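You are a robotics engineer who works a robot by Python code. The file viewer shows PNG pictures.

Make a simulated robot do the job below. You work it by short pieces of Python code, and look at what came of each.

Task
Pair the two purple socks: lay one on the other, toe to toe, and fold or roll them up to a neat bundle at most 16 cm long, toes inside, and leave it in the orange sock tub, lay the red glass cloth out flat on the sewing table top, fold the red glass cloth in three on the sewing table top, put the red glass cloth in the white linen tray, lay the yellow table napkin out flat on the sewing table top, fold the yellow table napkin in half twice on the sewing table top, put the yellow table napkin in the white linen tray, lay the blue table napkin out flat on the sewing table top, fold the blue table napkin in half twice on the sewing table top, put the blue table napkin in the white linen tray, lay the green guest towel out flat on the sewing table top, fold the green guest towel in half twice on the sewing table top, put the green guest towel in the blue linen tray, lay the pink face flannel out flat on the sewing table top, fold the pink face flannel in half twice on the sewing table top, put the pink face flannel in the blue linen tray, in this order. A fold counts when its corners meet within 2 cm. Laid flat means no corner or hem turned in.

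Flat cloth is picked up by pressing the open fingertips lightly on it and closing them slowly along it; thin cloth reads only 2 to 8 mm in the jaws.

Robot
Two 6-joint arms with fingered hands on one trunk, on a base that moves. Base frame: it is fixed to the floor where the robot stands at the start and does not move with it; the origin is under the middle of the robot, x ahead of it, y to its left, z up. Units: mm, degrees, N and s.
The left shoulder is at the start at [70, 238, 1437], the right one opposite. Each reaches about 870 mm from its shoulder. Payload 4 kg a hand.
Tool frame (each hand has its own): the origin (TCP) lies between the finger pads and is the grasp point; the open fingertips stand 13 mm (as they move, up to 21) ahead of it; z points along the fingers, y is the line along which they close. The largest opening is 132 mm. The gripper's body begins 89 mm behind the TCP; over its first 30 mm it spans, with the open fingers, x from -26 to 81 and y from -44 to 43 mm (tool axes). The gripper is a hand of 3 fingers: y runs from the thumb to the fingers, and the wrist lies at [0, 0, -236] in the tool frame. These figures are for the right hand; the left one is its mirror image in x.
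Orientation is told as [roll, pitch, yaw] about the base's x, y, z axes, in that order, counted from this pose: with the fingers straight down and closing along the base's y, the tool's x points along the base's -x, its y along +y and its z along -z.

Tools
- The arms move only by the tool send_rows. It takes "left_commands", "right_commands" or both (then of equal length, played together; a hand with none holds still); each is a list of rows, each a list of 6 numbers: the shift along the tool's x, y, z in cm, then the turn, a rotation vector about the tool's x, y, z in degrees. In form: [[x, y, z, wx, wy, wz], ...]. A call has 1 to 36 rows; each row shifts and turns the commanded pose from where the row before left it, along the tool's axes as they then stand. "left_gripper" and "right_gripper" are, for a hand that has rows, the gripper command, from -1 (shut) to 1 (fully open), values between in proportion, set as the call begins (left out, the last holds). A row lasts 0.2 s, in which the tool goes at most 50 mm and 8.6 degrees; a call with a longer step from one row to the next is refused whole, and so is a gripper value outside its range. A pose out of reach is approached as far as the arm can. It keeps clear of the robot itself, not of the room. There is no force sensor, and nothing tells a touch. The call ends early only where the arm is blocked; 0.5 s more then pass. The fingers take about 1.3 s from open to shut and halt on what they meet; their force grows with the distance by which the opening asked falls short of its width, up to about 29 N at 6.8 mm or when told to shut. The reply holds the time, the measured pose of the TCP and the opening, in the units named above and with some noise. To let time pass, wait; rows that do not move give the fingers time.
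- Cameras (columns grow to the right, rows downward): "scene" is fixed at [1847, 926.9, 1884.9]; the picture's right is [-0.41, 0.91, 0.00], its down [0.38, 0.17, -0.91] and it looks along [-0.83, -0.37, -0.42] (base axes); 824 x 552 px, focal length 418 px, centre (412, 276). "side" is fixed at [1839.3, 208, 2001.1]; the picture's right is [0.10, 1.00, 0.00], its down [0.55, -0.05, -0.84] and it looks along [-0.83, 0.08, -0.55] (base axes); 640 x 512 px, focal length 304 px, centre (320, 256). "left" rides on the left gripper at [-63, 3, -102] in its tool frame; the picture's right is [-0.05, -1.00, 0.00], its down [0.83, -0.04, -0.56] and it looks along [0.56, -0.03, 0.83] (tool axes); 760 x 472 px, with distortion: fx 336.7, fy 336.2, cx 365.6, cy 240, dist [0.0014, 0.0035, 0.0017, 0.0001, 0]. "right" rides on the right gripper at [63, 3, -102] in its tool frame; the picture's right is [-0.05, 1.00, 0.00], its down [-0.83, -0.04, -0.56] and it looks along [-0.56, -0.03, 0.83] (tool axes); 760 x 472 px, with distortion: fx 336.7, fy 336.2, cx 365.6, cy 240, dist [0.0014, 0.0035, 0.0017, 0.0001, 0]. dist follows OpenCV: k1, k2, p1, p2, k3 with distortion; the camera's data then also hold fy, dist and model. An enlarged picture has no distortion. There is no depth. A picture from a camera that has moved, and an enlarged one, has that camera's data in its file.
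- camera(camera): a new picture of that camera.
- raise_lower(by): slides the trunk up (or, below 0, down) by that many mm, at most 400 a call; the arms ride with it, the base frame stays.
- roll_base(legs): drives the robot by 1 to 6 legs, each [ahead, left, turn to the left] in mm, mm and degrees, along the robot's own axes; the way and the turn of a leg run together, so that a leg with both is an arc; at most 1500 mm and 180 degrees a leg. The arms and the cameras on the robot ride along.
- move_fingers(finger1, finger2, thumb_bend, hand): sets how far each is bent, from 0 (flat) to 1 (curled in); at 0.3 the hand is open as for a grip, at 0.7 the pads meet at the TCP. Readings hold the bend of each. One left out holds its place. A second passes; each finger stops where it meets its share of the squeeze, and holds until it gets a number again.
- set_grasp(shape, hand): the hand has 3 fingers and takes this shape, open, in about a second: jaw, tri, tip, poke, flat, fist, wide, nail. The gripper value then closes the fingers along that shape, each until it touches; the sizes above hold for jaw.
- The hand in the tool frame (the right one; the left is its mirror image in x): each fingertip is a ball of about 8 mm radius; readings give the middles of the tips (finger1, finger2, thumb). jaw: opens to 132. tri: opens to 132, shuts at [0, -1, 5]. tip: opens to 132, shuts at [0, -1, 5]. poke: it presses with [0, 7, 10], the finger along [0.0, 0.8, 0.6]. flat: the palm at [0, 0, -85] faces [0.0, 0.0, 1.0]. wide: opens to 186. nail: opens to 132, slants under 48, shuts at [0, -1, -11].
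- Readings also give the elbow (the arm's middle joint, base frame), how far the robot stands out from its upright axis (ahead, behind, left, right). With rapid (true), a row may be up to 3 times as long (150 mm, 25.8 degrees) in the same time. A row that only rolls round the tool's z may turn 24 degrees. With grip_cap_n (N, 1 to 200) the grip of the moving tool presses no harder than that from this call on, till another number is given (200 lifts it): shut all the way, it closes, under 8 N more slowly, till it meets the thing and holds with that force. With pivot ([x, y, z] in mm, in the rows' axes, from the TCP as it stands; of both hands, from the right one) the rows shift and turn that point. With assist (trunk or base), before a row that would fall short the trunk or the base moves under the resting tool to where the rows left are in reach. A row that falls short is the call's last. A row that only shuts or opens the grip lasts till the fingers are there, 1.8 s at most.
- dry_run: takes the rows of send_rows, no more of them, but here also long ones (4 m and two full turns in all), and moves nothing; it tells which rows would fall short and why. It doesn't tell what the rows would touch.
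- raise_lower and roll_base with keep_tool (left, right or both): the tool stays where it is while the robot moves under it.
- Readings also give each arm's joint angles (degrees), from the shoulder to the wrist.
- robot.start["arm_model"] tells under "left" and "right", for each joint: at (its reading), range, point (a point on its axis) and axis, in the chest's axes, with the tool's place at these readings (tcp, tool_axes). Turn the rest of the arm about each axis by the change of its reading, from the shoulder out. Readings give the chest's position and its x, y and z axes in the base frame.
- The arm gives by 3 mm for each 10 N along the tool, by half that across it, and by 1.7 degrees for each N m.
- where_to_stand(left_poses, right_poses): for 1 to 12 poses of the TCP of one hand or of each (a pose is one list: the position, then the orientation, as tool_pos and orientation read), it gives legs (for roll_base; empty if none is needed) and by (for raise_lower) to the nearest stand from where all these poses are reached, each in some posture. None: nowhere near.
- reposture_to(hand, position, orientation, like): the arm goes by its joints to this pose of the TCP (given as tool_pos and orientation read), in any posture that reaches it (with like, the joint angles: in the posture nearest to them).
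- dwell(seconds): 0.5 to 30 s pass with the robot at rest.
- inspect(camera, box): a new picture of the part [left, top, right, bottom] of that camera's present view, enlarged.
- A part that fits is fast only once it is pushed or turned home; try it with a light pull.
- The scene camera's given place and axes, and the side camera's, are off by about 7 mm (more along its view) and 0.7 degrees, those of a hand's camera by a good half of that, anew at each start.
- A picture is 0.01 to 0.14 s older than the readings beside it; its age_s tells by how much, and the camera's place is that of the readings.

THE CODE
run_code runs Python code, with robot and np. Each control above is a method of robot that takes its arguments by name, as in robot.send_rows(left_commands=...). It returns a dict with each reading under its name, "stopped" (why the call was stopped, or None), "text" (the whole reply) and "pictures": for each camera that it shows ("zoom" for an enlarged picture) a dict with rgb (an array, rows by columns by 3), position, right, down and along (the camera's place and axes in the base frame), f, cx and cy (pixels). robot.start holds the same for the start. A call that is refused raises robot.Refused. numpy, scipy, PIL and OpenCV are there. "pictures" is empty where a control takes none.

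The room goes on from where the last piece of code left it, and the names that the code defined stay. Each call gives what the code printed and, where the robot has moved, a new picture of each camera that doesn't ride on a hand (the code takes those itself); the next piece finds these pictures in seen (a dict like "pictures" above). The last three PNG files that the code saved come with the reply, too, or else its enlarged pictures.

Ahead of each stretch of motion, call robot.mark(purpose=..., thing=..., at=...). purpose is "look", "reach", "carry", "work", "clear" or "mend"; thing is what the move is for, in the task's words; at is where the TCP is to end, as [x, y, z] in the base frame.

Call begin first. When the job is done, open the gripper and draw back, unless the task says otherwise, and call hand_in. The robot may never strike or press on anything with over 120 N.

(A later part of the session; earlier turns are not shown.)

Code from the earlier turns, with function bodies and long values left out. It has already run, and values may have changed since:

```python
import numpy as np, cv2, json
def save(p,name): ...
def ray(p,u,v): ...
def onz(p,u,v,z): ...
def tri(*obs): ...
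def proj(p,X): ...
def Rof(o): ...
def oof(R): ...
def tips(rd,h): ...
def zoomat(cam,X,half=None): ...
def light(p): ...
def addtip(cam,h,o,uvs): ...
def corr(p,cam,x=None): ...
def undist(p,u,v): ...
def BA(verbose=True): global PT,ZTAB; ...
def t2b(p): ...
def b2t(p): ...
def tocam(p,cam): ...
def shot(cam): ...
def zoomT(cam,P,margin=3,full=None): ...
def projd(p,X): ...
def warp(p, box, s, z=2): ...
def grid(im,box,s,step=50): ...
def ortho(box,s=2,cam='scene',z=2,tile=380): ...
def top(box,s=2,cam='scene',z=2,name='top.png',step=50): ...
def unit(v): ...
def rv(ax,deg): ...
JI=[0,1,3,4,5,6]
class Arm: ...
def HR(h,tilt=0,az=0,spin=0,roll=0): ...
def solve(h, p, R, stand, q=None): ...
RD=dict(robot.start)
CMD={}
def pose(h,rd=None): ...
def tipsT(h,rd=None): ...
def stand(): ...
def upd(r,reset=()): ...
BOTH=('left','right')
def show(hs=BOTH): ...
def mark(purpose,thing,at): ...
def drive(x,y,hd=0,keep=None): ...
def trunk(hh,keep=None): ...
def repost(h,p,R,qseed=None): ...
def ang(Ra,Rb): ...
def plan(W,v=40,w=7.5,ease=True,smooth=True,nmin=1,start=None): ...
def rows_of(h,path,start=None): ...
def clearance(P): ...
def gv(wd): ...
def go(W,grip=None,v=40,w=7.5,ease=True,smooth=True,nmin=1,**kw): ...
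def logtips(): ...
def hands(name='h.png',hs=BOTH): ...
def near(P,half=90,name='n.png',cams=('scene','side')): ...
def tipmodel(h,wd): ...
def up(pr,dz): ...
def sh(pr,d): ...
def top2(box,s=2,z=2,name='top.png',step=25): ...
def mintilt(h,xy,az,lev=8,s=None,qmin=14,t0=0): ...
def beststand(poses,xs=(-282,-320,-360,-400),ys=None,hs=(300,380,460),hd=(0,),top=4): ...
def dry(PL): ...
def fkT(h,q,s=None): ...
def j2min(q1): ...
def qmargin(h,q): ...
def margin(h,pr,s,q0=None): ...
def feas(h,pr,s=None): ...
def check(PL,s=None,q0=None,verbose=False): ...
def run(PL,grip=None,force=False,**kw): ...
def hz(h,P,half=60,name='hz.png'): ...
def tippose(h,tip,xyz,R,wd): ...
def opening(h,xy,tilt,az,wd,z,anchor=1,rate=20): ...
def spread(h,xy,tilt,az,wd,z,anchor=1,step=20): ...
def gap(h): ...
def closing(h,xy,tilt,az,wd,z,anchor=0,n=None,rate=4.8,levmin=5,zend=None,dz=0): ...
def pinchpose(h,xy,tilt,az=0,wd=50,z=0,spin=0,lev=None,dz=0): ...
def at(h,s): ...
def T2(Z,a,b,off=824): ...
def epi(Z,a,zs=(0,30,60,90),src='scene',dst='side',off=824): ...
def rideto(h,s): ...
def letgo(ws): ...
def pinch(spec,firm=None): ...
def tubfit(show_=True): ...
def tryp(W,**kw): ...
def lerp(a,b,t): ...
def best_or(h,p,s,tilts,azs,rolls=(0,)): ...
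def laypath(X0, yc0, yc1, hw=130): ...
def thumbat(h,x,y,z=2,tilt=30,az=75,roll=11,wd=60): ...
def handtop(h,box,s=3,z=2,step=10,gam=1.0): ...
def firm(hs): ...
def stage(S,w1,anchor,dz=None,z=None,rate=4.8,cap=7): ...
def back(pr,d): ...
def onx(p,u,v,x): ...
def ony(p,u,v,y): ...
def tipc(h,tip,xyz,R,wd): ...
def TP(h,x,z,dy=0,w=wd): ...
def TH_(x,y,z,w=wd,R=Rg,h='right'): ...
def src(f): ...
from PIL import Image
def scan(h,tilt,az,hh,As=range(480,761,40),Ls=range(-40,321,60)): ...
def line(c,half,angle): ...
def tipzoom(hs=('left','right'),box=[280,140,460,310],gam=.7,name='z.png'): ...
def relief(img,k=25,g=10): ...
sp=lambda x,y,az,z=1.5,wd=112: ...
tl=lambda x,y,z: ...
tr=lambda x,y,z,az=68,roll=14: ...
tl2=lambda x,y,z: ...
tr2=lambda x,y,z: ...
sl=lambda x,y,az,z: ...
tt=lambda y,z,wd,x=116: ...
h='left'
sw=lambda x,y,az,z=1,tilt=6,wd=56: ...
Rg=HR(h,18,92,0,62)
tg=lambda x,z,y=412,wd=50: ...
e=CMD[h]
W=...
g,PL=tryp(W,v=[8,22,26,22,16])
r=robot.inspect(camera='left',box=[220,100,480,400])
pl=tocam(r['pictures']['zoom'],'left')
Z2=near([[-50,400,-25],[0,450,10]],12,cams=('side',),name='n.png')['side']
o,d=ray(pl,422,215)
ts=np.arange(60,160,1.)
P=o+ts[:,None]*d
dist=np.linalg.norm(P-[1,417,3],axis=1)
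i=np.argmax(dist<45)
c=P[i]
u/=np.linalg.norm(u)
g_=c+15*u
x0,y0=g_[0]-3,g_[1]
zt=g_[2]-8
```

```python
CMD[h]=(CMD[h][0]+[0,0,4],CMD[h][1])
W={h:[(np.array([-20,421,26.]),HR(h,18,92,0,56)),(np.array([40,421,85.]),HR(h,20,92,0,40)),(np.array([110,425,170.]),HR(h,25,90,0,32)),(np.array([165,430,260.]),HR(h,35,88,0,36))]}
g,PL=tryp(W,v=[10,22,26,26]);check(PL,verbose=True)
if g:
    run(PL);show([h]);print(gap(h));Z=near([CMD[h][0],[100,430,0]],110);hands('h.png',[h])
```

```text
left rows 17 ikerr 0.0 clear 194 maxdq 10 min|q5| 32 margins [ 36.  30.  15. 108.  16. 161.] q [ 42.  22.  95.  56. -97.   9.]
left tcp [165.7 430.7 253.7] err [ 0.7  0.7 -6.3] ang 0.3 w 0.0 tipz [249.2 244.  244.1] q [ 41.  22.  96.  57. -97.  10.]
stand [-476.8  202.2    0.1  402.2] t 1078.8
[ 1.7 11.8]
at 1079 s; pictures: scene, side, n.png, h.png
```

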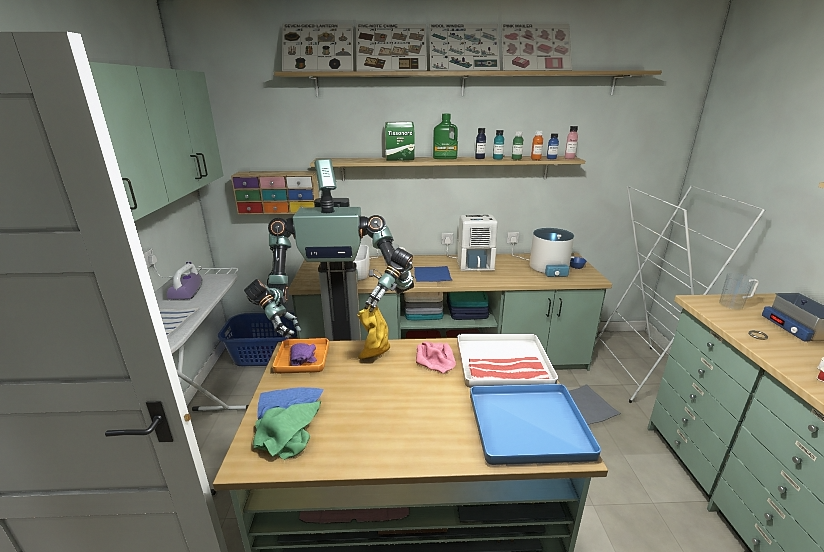

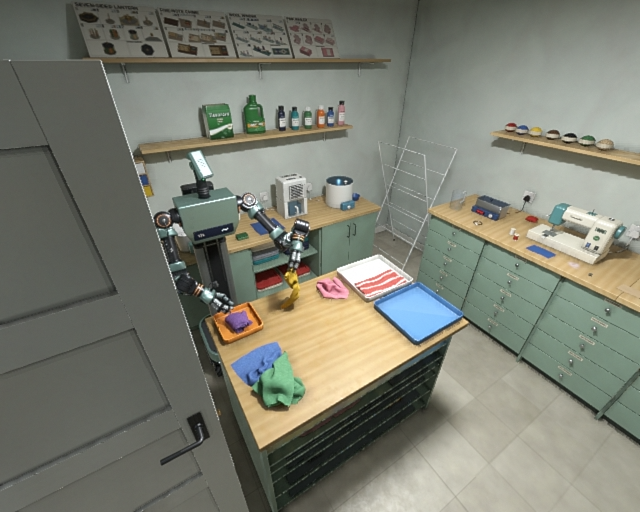

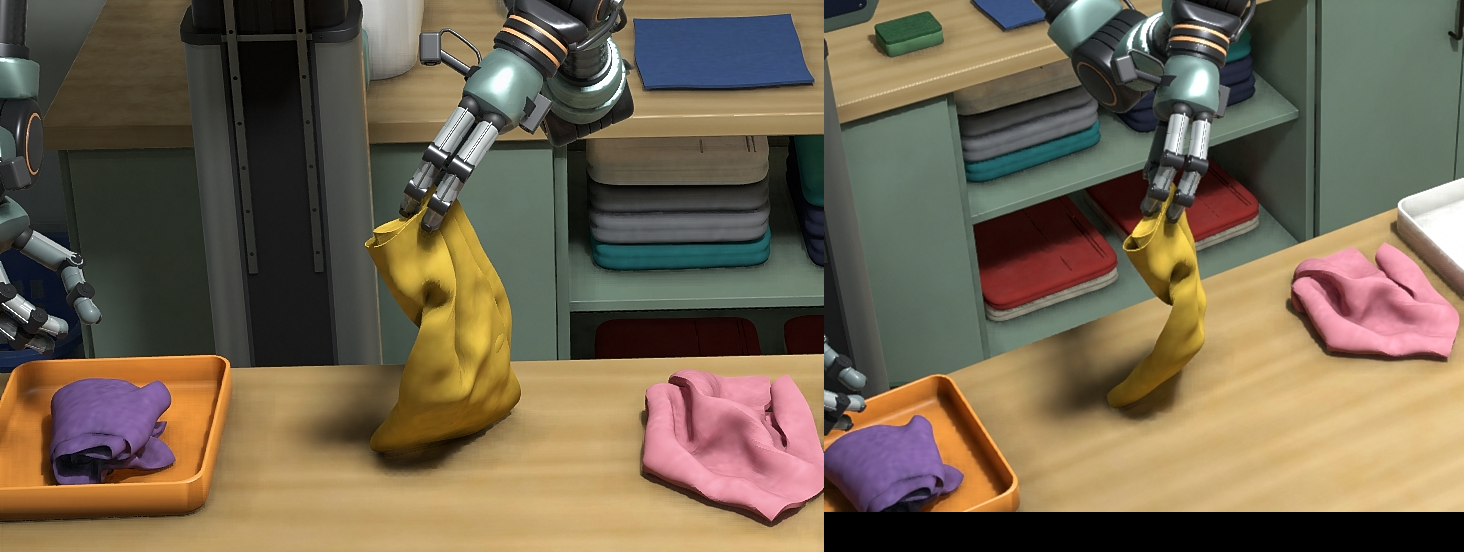

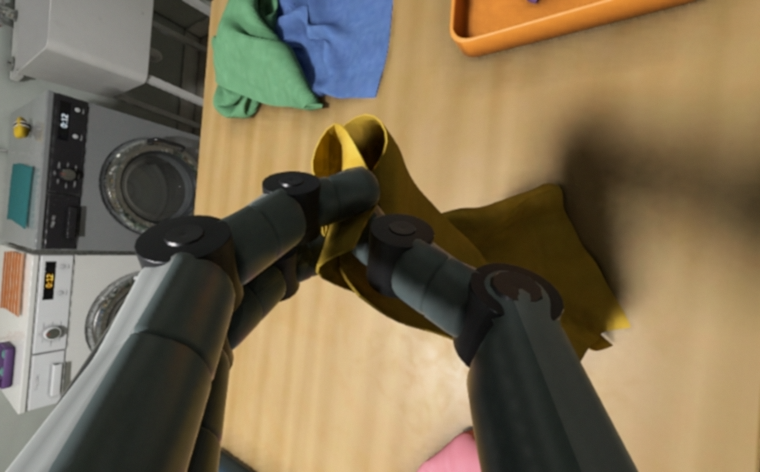

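```python
import re
print([l for l in robot.start['text'].split('\n') if 'trunk' in l.lower() or 'lift' in l.lower()][:4]);print({k:v for k,v in RD.items() if 'trunk' in k or 'lift' in k or 'height' in k})
st=(-478,430,0,402.5)
for z in (300,380,460):
    print(z,[[round(float(margin('left',(np.array([x,500,z]),HR('left',*o)),st))) for x in (100,160,220)] for o in ((45,88,0,40),(58,88,0,55),(45,88,0,62),(65,70,0,30))])
for z in (60,130,200):
    print('R',z,[[round(float(margin('right',(np.array([x,450,z]),HR('right',*o)),st))) for x in (100,160,220)] for o in ((108,66,0,0),(90,66,0,0),(75,70,0,0),(90,45,0,0))])
```

```text
['trunk travel left (down, up): [-883.0, 57.0]']
{'trunk travel left (down, up)': [-698.0, 242.0]}
300 [[11, 17, 23], [19, 28, 35], [13, 21, 30], [17, 26, 33]]
380 [[4, 11, 18], [19, 27, 31], [13, 22, 31], [18, 23, 28]]
460 [[-1, 7, 15], [19, 22, 27], [12, 20, 27], [13, 18, 24]]
R 60 [[-26, -26, -56], [-2, -2, -2], [6, 14, 16], [-11, -6, -2]]
R 130 [[-3, -3, -9], [5, 12, 21], [5, 13, 23], [-18, -11, -2]]
R 200 [[2, 10, 21], [3, 11, 20], [5, 14, 24], [-27, -16, -5]]
at 1079 s; pictures: none, as the robot has not moved
```

```python
CMD[h]=pose(h)
g,PL=tryp({h:[(np.array([165,455,340.]),HR(h,48,88,0,46)),(np.array([160,480,425.]),HR(h,58,88,0,55))]},v=32);check(PL,verbose=True)
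if g:
    run(PL);drive(-478,432,keep='left');show(BOTH);print(gap(h));Z=near([CMD[h][0],[160,480,30]],100)
```

```text
left rows 7 ikerr 0.0 clear 228 maxdq 8 min|q5| 89 margins [108.  41.  50.  72.  20. 163.] q [ 56.  36.  79.  92. -90.  -9.]
left tcp [159.4 481.2 426.3] err [0. 0. 0.] ang 0.0 w 0.0 tipz [425.  420.7 417.1] q [ 54.   1.  97.  58. -92.   6.]
right tcp [128.4 345.1 133.7] err [0. 0. 0.] ang 0.0 w 38.7 tipz [136.2 118.5 117.9] q [ 24.   2. 100.  45. -90.  33.]
stand [-474.4  433.3    0.   403. ] t 1086.8
[ 1.9 11.8]
at 1087 s; pictures: scene, side, n.png
```

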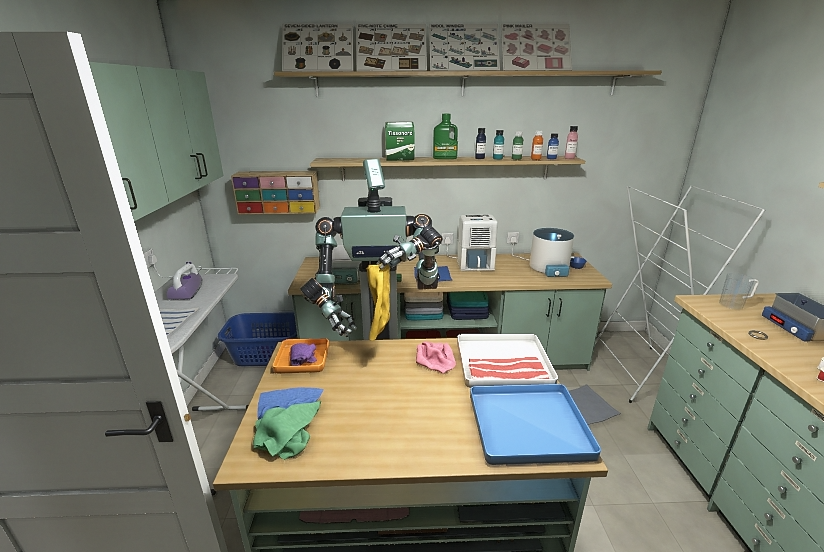

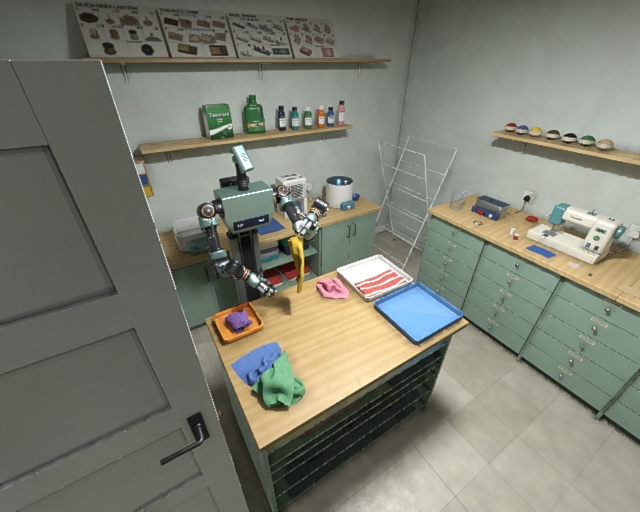

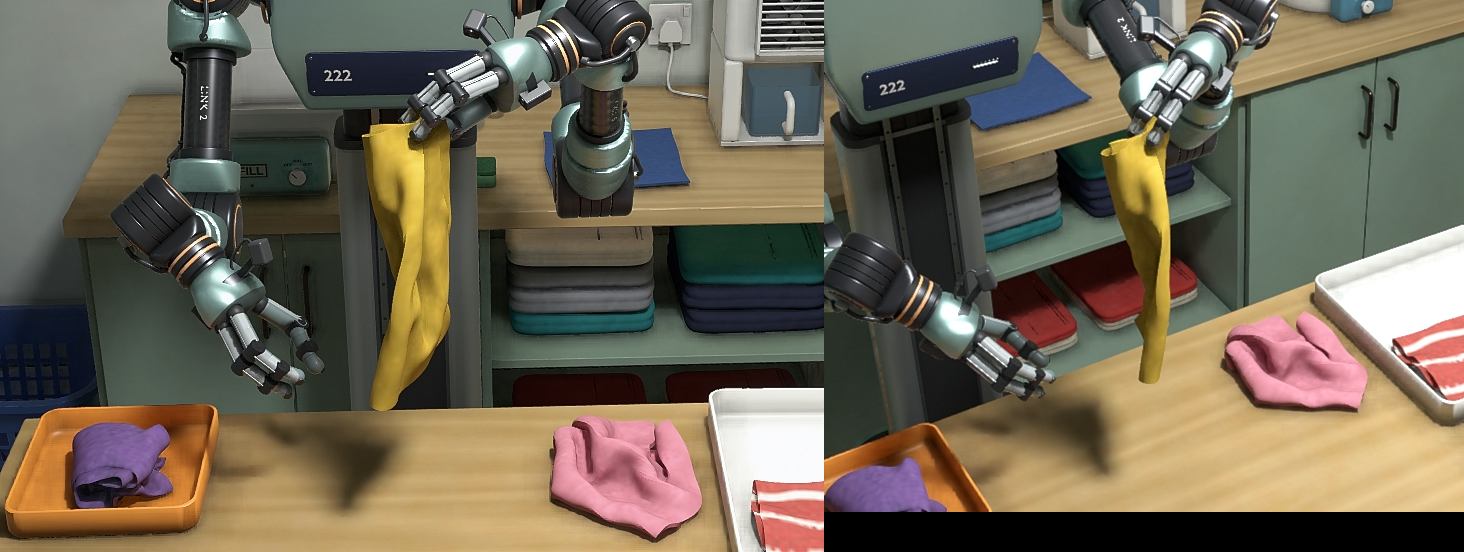

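```python
g,PL=tryp({'right':[(np.array([110,335,175.]),HR('right',100,62,0,0))]},v=25);check(PL,verbose=True)
if g:
    mark('mend','yellow table napkin',[130,440,170]);run(PL,grip={'right':60},grip_cap_n=200);hands('h.png',BOTH)
    Z=near([[160,480,330],[160,450,90]],50)
```

```text
right rows 8 ikerr 0.0 clear 79 maxdq 9 min|q5| 61 margins [ 78.  15.  44.  58.  29. 139.] q [ 12.  11.  89. 106. -61.   7.]
at 1090 s; pictures: scene, side, h.png, n.png
```

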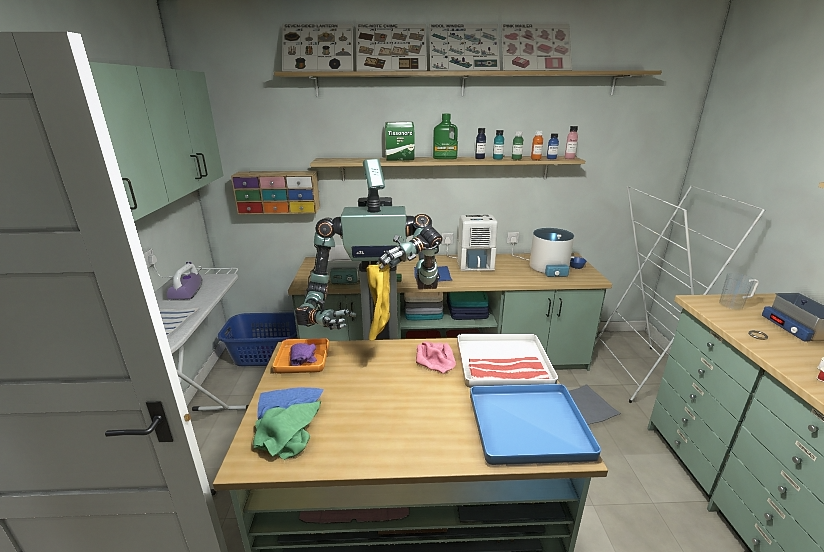

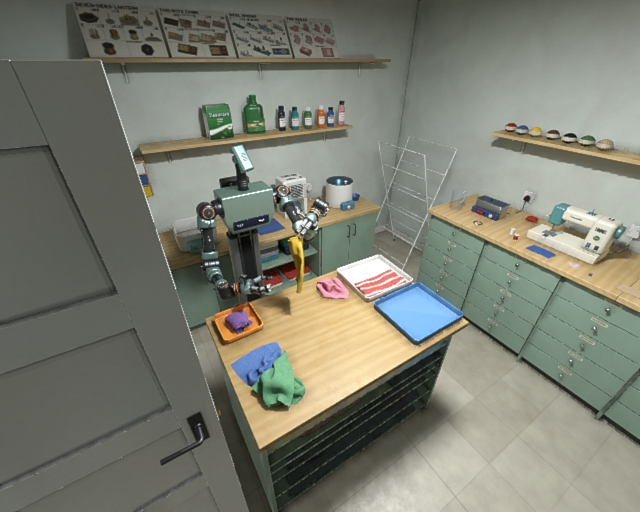

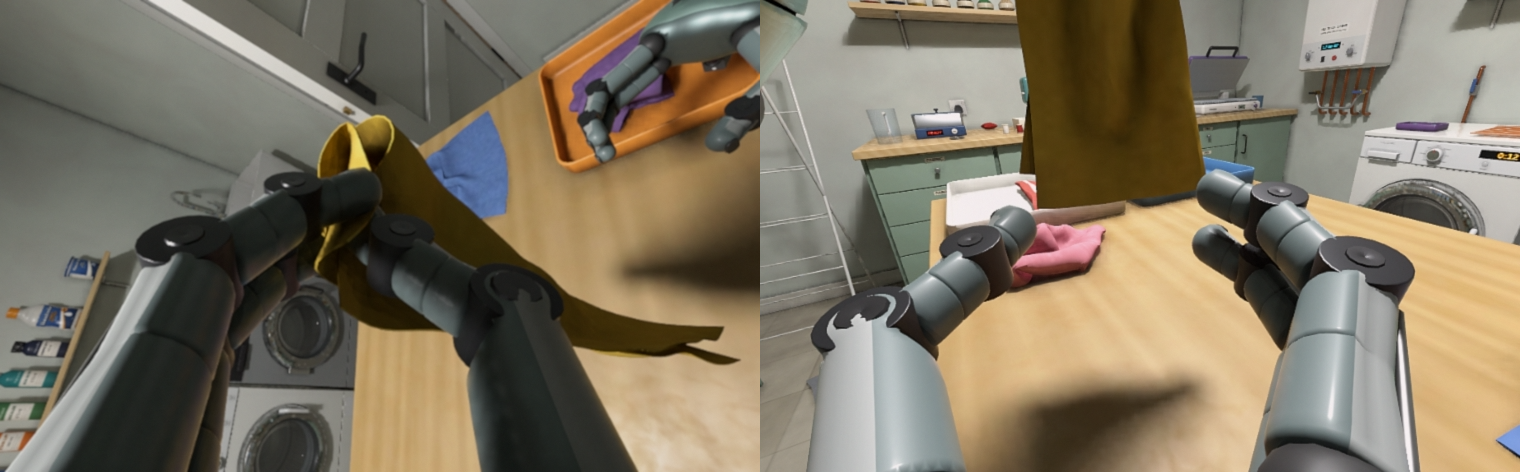

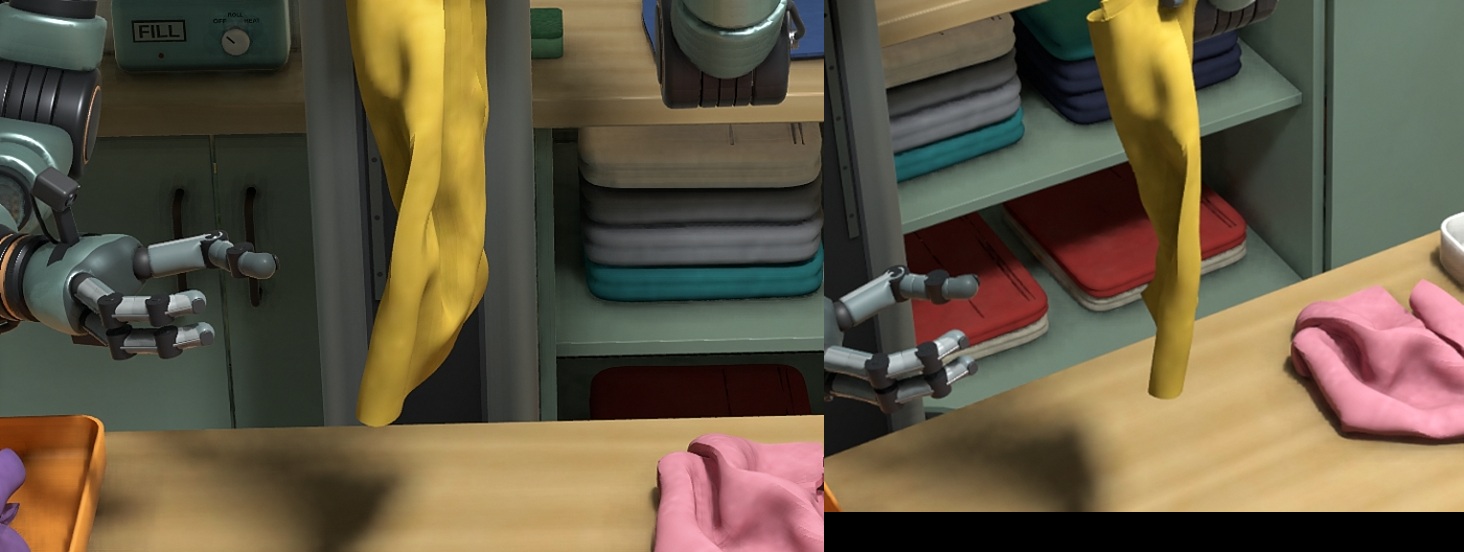

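```python
pr=tocam(robot.camera(camera='right')['pictures']['right'],'right');pl=tocam(robot.camera(camera='left')['pictures']['left'],'left')
print(T2(Z,(378,424),(1166,397)));print(tri((pr,279,208),(pl,722,328)),tri((pr,279,208),(Z['side'],1142-824,293)))
for by in (430,330,260):
  for o in ((50,15,0,30),(45,15,0,10),(45,40,0,30),(35,15,0,20)):
    print(by,o,[round(float(margin('left',(np.array(p,float),HR('left',*o)),(-478,by,0,402.5)))) for p in ((130,470,330),(160,470,250),(230,470,150),(255,470,90))])
```

```text
(array([226.6, 438.6, 145.1]), [1.0, 1.0])
(array([113.1, 478. , 145.3]), [1.3, 1.3]) (array([114.5, 479.2, 145.2]), [0.2, 0.2])
430 (50, 15, 0, 30) [-508, -451, -158, -100]
430 (45, 15, 0, 10) [-236, -194, -76, -29]
430 (45, 40, 0, 30) [-201, -158, -46, -17]
430 (35, 15, 0, 20) [-270, -233, -108, -60]
330 (50, 15, 0, 30) [-155, -111, -20, -12]
330 (45, 15, 0, 10) [-10, -12, 0, 4]
330 (45, 40, 0, 30) [0, -3, 6, 9]
330 (35, 15, 0, 20) [-65, -50, -7, -2]
260 (50, 15, 0, 30) [-6, -6, 4, 7]
260 (45, 15, 0, 10) [-11, 12, 23, 23]
260 (45, 40, 0, 30) [5, 17, 29, 30]
260 (35, 15, 0, 20) [-27, 7, 13, 15]
at 1090 s; pictures: none, as the robot has not moved
```

```python
h='left'
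g,PL=tryp({'right':[(np.array([95,300,200.]),HR('right',70,62,0,0))]},v=25);run(PL)
drive(-478,275)
p0=CMD[h][0];d=np.array([.33,.94,0]);b=np.array([p0[0]-15,p0[1]+12,0])
W={h:[(b+d*s_+[0,0,z],HR(h,*o)) for s_,z,o in ((0,300,(56,88,0,50)),(12,268,(55,88,0,48)),(80,212,(55,88,0,40)),(160,135,(55,88,0,28)),(225,72,(55,88,0,15)),(255,42,(55,88,0,8)))]}
g,PL=tryp(W,v=[32,16,24,26,24,14]);check(PL,verbose=True);print(W[h][-1][0])
if g:
    mark('mend','yellow table napkin',W[h][-1][0]);run(PL);show([h])
    top2((30,350,250,650),2.2,3,'a.png',step=25);Z=near([[100,300,0],[270,580,50]],30)
```

```text
left rows 22 ikerr 87.8 clear 141 maxdq 28 min|q5| 85 margins [100.  18.  -7.  92.  20. 135.] q [ 68.  20.   3.  58. -95. -34.]
left hand would fall short: row 18, 19, 20, 21, 22 (row 18: the arm is stretched; short by 11.0 mm and 2.0 degrees; no clear posture reaches the last pose from here; it does with the base 100.0 mm ahead and 0.0 to the left and the trunk moved by -150.0; it doe
left rows 22 ikerr 87.8 clear 141 maxdq 28 min|q5| 85 margins [100.  18.  -7.  92.  20. 135.] q [ 68.  20.   3.  58. -95. -34.]
[229.8 575.7  42. ]
at 1094 s; pictures: scene, side
```

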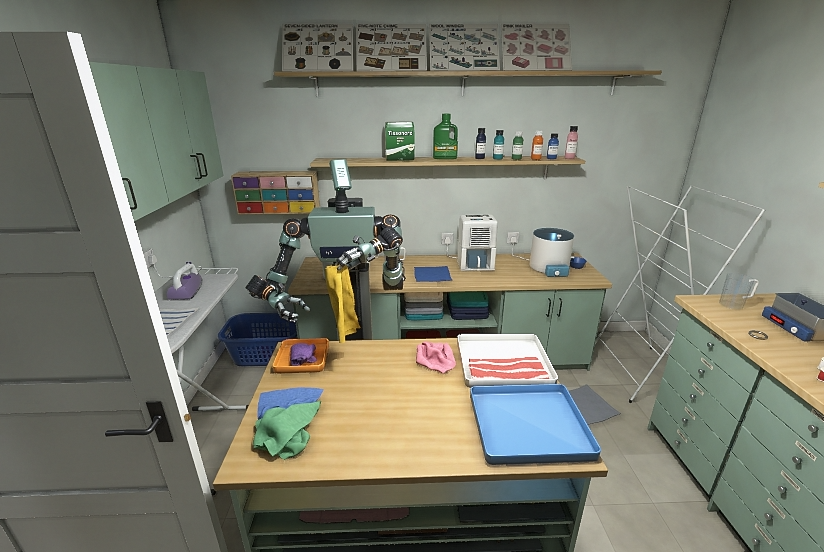

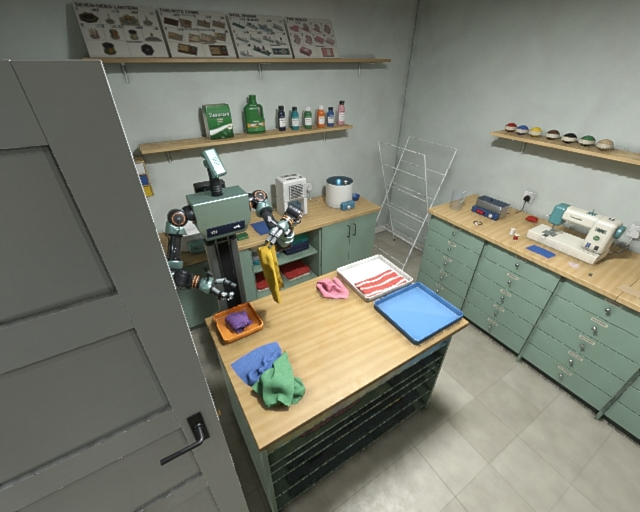

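```python
b=np.array([p0[0]-35,p0[1]+14,0])
W={h:[(b+d*s_+[0,0,z],HR(h,*o)) for s_,z,o in ((0,300,(56,88,0,50)),(12,268,(55,88,0,48)),(80,212,(55,84,0,40)),(160,135,(52,74,0,30)),(225,72,(50,62,0,20)),(255,42,(48,55,0,14)))]}
g,PL=tryp(W,v=[32,16,24,26,24,14]);check(PL,verbose=True);print(W[h][-1][0])
if g:
    mark('mend','yellow table napkin',W[h][-1][0]);run(PL);show([h])
    top2((30,350,250,650),2.2,3,'a.png',step=25);Z=near([[100,300,0],[270,580,50]],30)
```

```text
left rows 23 ikerr 0.0 clear 132 maxdq 5 min|q5| 70 margins [ 94.  18.  37.  98.  23. 156.] q [ 31.  23.  68.  60. -70.  16.]
[209.8 577.7  42. ]
left tcp [209.8 578.3  40.9] err [-0.   0.6 -1.1] ang 0.4 w 0.0 tipz [39.6 24.3 30.9] q [ 30.  24.  70.  60. -69.  17.]
stand [-473.6  275.2    0.3  402.2] t 1100.9
at 1101 s; pictures: scene, side, a.png, n.png
```

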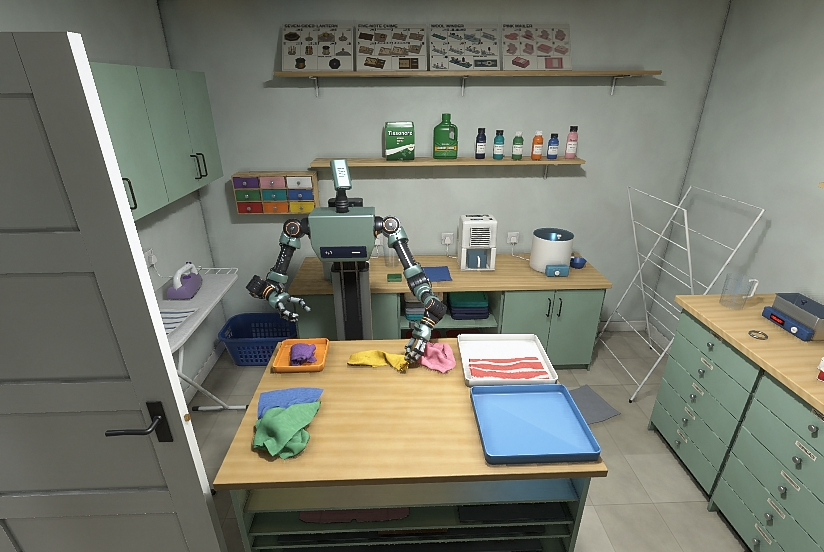

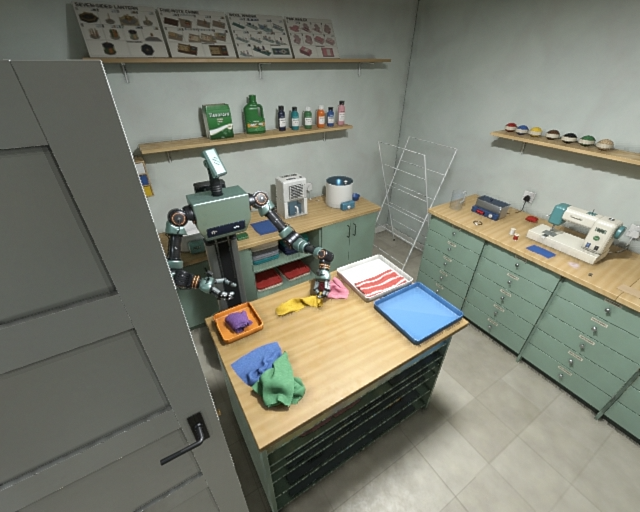

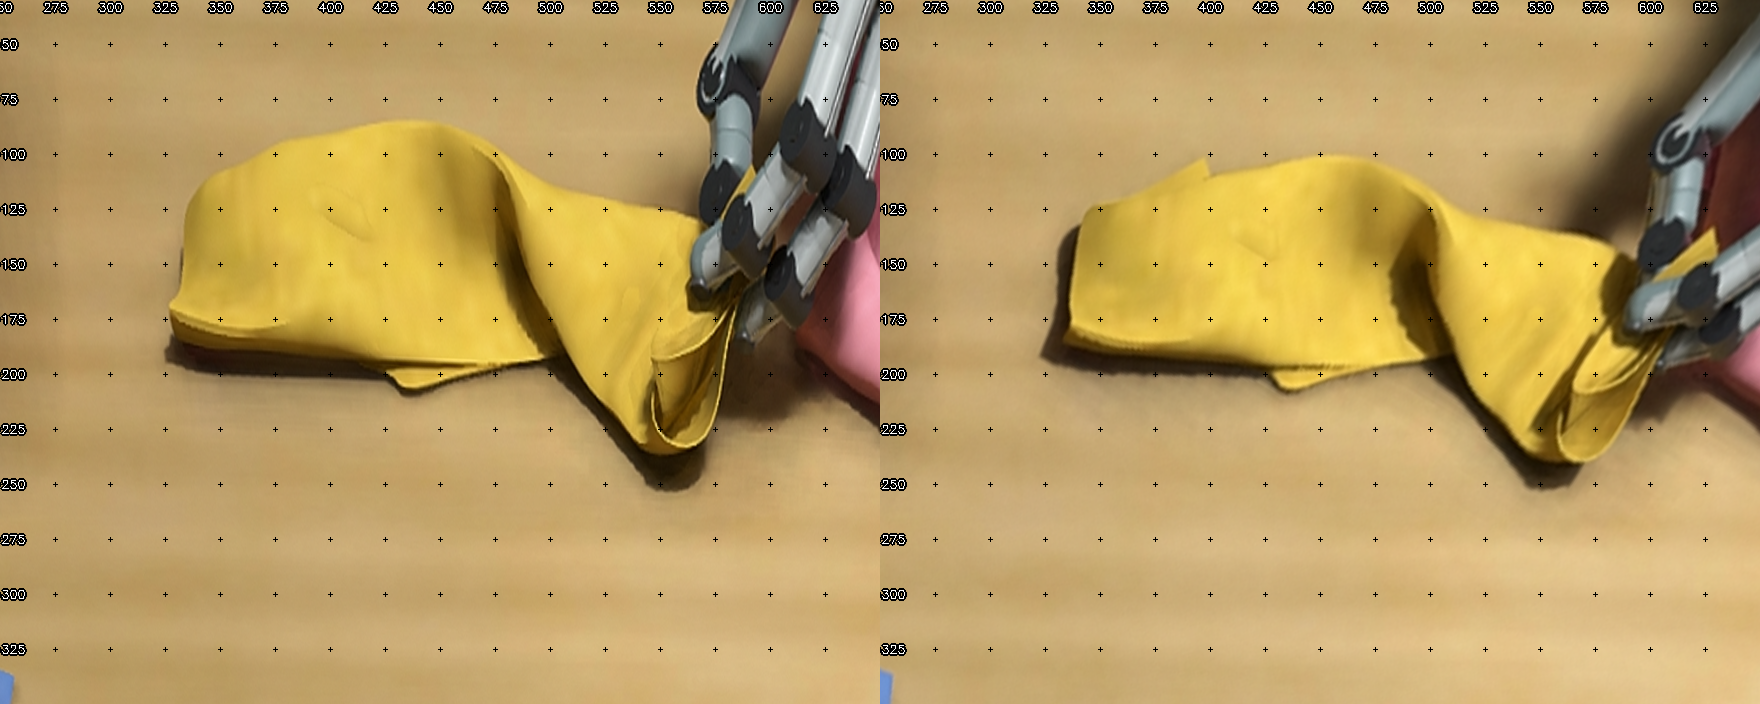

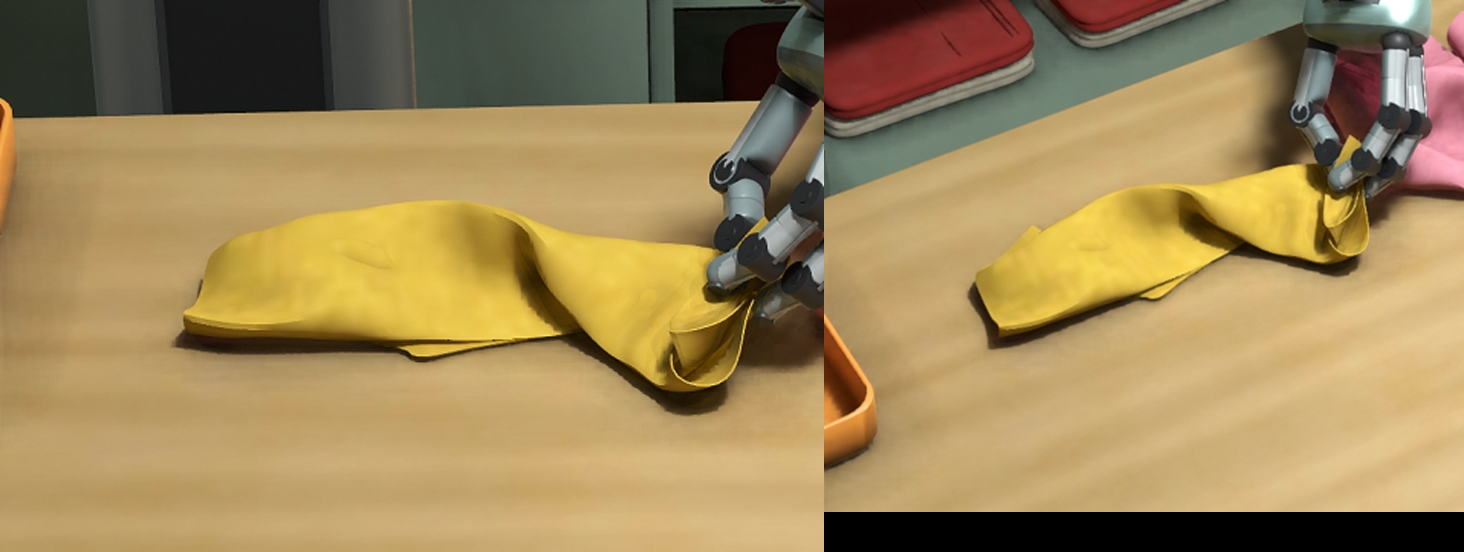

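```python
W={h:[(np.array([195,550,120.]),HR(h,50,62,0,24)),(np.array([170,480,270.]),HR(h,55,80,0,42)),(np.array([160,345,430.]),HR(h,58,88,0,55))]}
g,PL=tryp(W,v=[24,34,34]);check(PL,verbose=True)
if g:
    run(PL);drive(-478,432)
    g,PL=tryp({'right':[(np.array([70,345,300.]),HR('right',105,60,0,0))]},v=30);check(PL,verbose=True)
    if g: run(PL)
    show(BOTH);hands('h.png',BOTH);Z=near([CMD[h][0],CMD[h][0]-[0,0,300]],60)
```

```text
left rows 16 ikerr 0.0 clear 139 maxdq 5 min|q5| 70 margins [ 94.  24.  47.  91.  23. 156.] q [ 54.   5.  96.  62. -92.   5.]
right rows 6 ikerr 0.0 clear 180 maxdq 6 min|q5| 52 margins [ 75.  23.  32.  64.  43. 128.] q [  9.  13. 112. 100. -52.  28.]
left tcp [157.  507.7 431. ] err [ 1.  -2.1  1.2] ang 0.1 w 0.0 tipz [427.7 426.3 422.6] q [ 54.   6.  97.  62. -92.   6.]
right tcp [ 71.4 342.9 302.2] err [ 1.4 -2.1  2.2] ang 0.1 w 59.9 tipz [307.3 283.5 295.3] q [  9.  14. 113. 100. -52.  28.]
stand [-475.3  437.1    0.   403.4] t 1109.3
at 1111 s; pictures: scene, side, h.png, n.png
```

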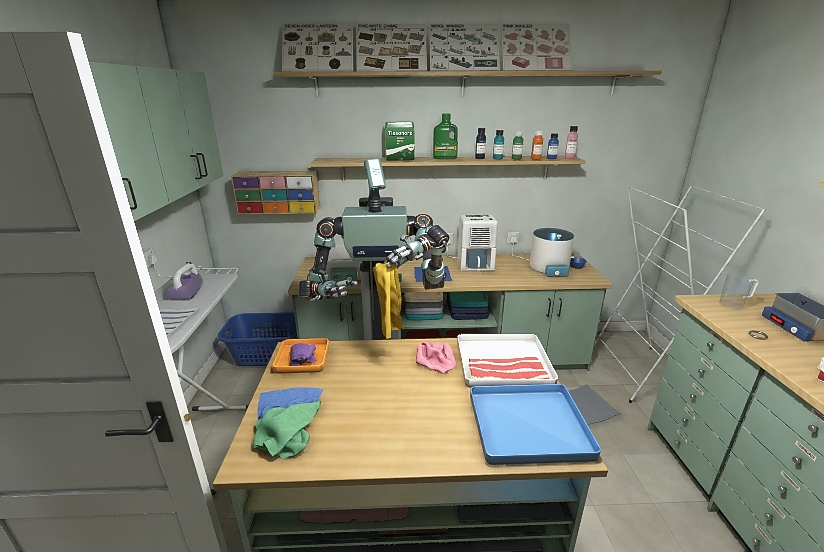

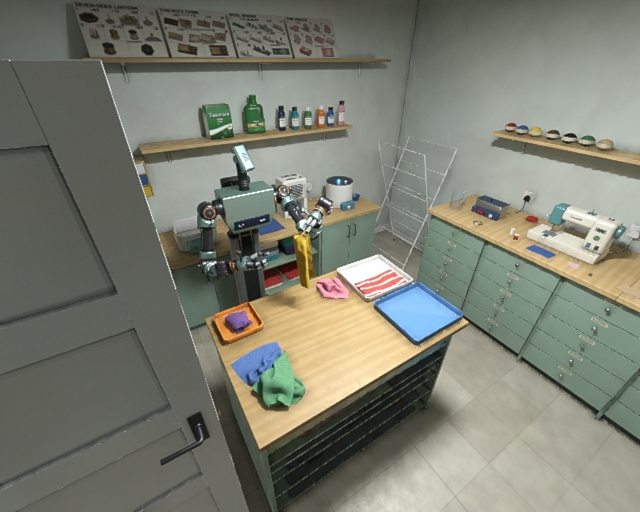

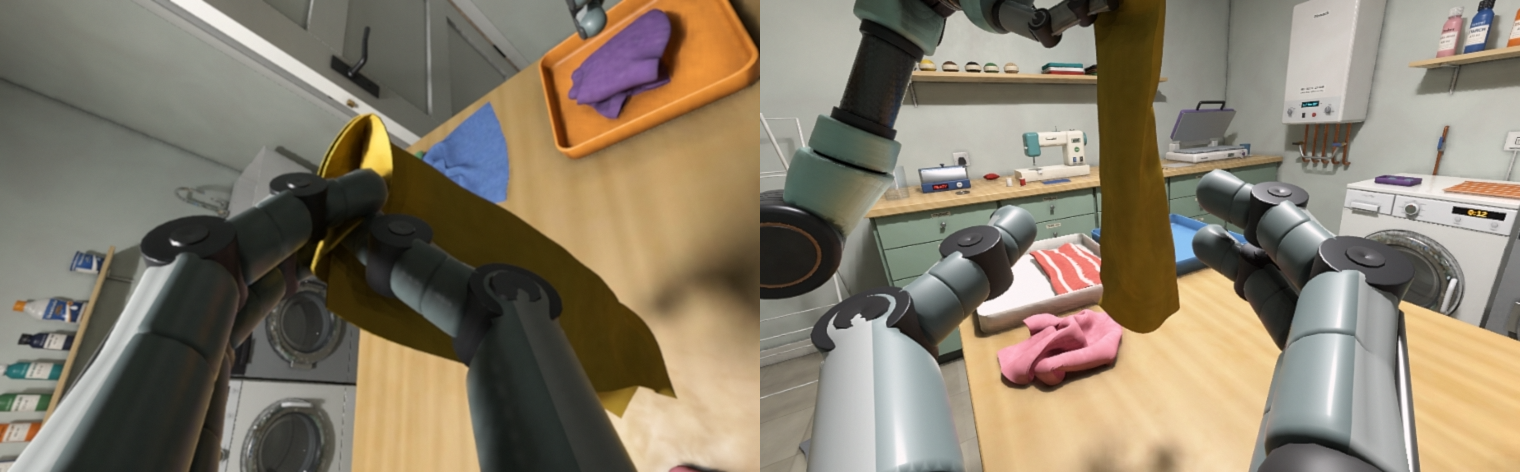

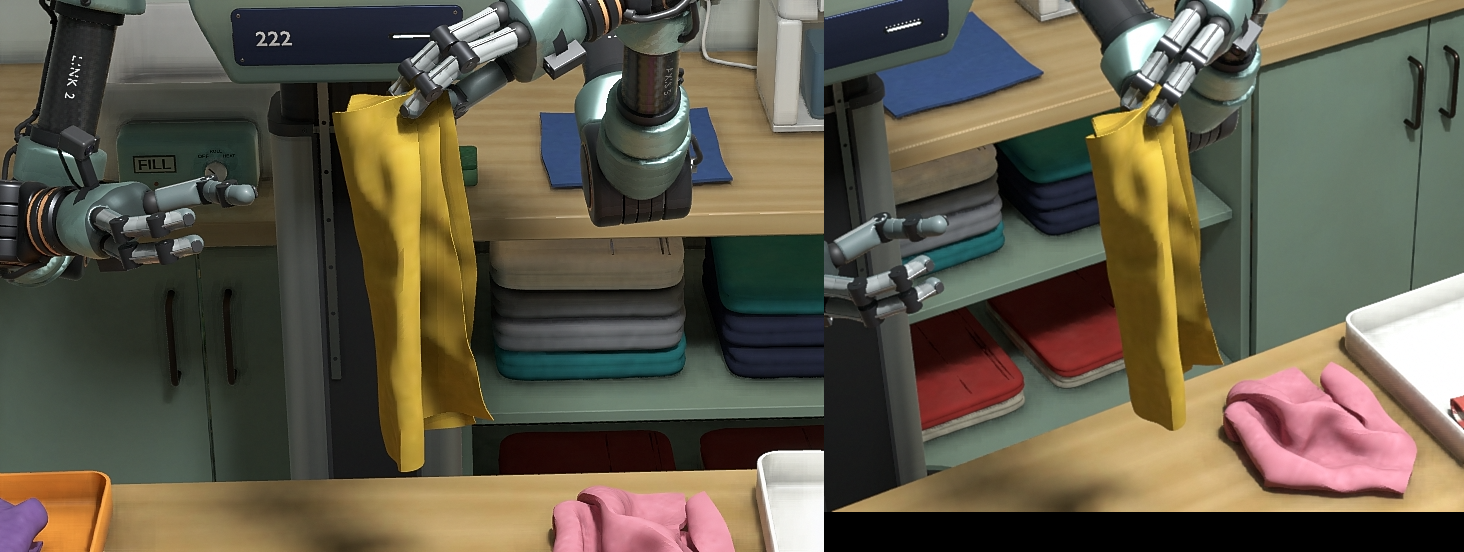

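```python
st=stand();q0=np.array(RD['left_joint angles'])[JI];q1=np.array(RD['right_joint angles'])[JI]
for az in (30,10,-10,-30):
    print(az,[[round(float(margin('left',(np.array([x,470,450.]),HR('left',58,az,0,r)),st,q0))) for r in (0,-25,-50,-75)] for x in (170,230)])
for az in (30,45,60,75):
    out=[]
    for tilt in (90,108):
        for x,z in ((150,165),(210,165)):
            pr_=(np.array([x,420,float(z)]),HR('right',tilt,az,175));q,e,P=solve('right',*pr_,st,q1-[0,0,0,0,0,170]);out.append((round(float(margin('right',pr_,st,q))),round(q[5])))
    print('R',az,out)
print(T2(Z,(493,418),(1222,364)),T2(Z,(410,470),(1175,430)))
```

```text
30 [[-1, 11, 21, 29], [10, 21, 28, 38]]
10 [[-131, -29, 4, 11], [-52, 3, 14, 19]]
-10 [[-266, -190, -133, -103], [-151, -97, -53, -30]]
-30 [[-298, -336, -530, -521], [-185, -189, -191, -187]]
R 30 [(-25, -150), (-16, -148), (-107, -172), (-124, -172)]
R 45 [(-2, -151), (5, -155), (-53, -172), (-74, -172)]
R 60 [(15, -157), (8, -164), (-39, -172), (-66, -172)]
R 75 [(8, -164), (-8, -172), (-40, -172), (-105, -172)]
(array([183.8, 566.2, 169.1]), [1.8, 1.8]) (array([212.8, 500.3, 141.3]), [1.6, 1.6])
at 1111 s; pictures: none, as the robot has not moved
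```

```python
a=T2(Z,(337,113),(1087,140));b_=T2(Z,(352,96),(1096,116));print(a,b_)
c=(a[0]+b_[0])/2
Rr=HR('right',78,78,0,0);tgt=c+[0,14,-16];print(tgt)
W={'right':[(tgt+[-35,-75,-25],HR('right',86,72,0,0)),(tgt+[-6,-30,0],Rr),(tgt,Rr)]}
g,PL=tryp(W,v=[30,22,12]);check(PL,verbose=True)
if g:
    run(PL,grip={'right':44});show(['right']);hands('h.png',BOTH);Z=near([tgt],70)
```

```text
(array([163.4, 452.9, 425.2]), [1.2, 1.2]) (array([156.6, 465. , 438. ]), [0.8, 0.8])
[160.  472.9 415.6]
right rows 11 ikerr 0.0 clear 188 maxdq 8 min|q5| 54 margins [ 79.  13.  32.  68.  24. 120.] q [ 57.  -7.  80.  66. -90.  48.]
right tcp [160.8 471.3 415.1] err [ 0.8 -1.6 -0.5] ang 0.2 w 43.9 tipz [418.2 395.1 406.9] q [ 57.  -6.  81.  67. -90.  49.]
stand [-474.3  437.5    0.   403.5] t 1113.6
at 1114 s; pictures: scene, side, h.png, n.png
```

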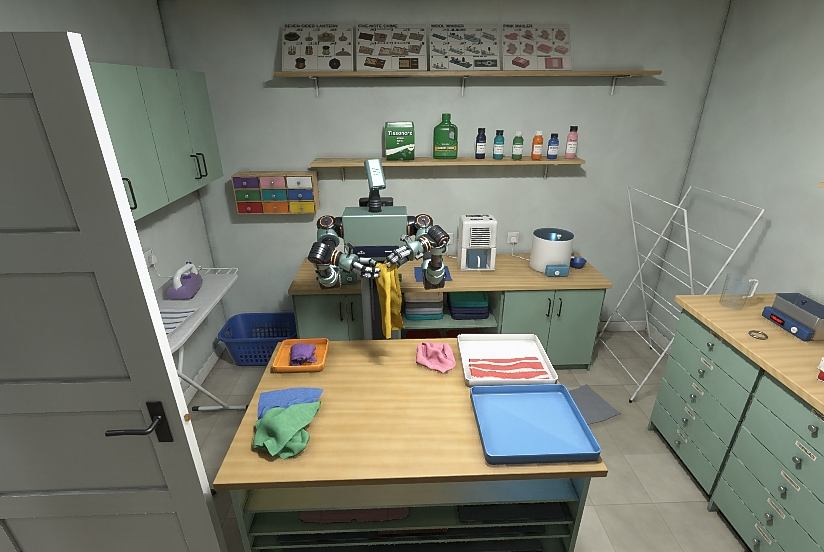

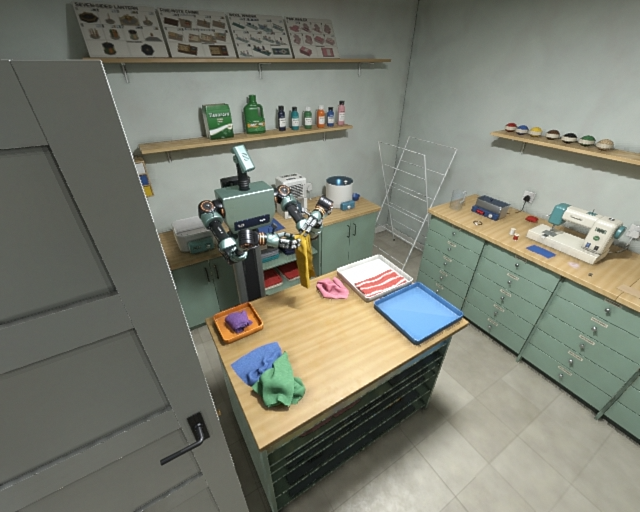

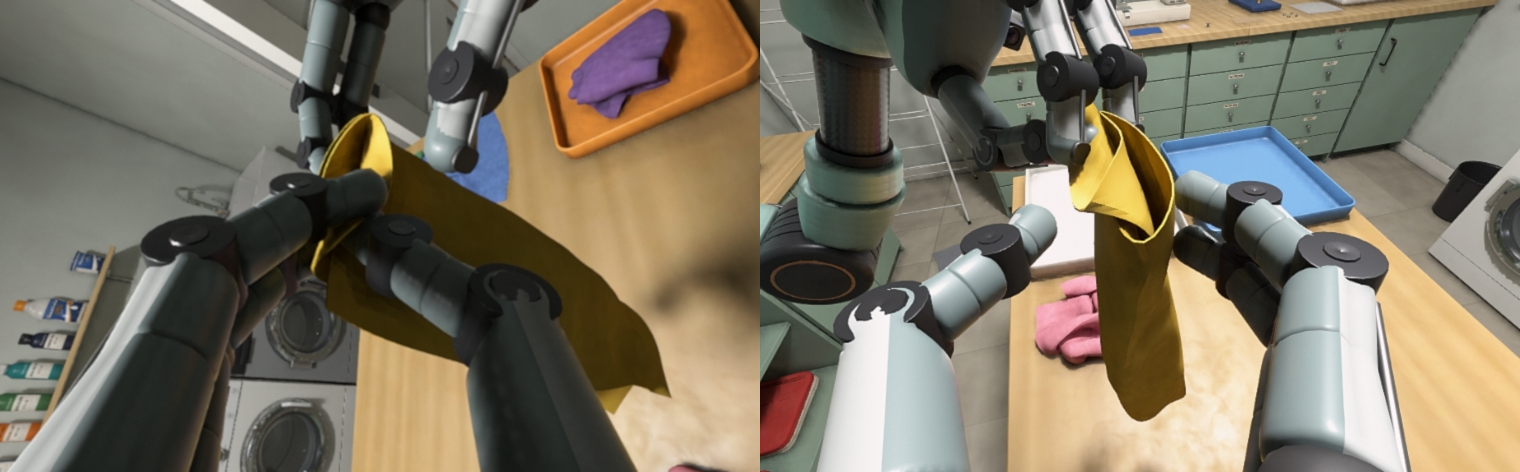

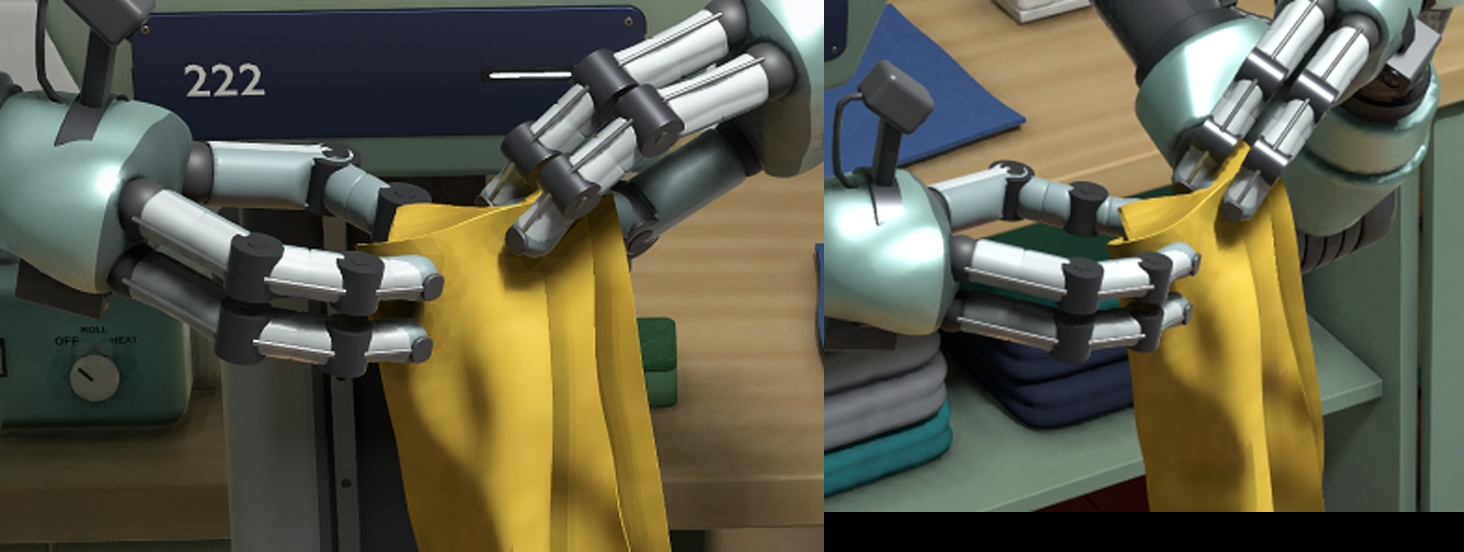

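```python
p,R=CMD['right']
run({'right':[(p+[1.0*i,-.3*i,0],R) for i in range(1,10)]},grip={'right':0},grip_cap_n=10);print(gap('right'))
if gap('right').min()>8:
    p,R=CMD['left']
    PL1={'left':[(p,R)]*2}
    PL2=plan({'left':[(p+[-12,35,18],R),(p+[-45,110,-20],HR('left',75,76,0,25)),(np.array([85,620,350.]),HR('left',100,62,0,0))]},v=[14,30,32],w=8)
    run({'left':PL1['left']+PL2['left']},grip={'left':44},grip_cap_n=200)
    show(BOTH);print(gap('right'));hands('h.png',BOTH);Z=near([CMD['right'][0],CMD['right'][0]-[0,0,300]],70)
```

```text
[18.5 16.1]
left tcp [ 84.9 619.  351. ] err [-0.1 -1.   1. ] ang 0.2 w 45.3 tipz [355.4 332.6 343.4] q [ 17.  37. 109. 118. -50.  32.]
right tcp [169.3 469.3 415. ] err [ 0.3 -1.  -0.6] ang 0.2 w 0.0 tipz [417.2 393.9 405.4] q [ 58.  -6.  78.  67. -89.  47.]
stand [-474.3  438.8    0.   402.9] t 1120.3
[16.2 15.9]
at 1120 s; pictures: scene, side, h.png, n.png
```

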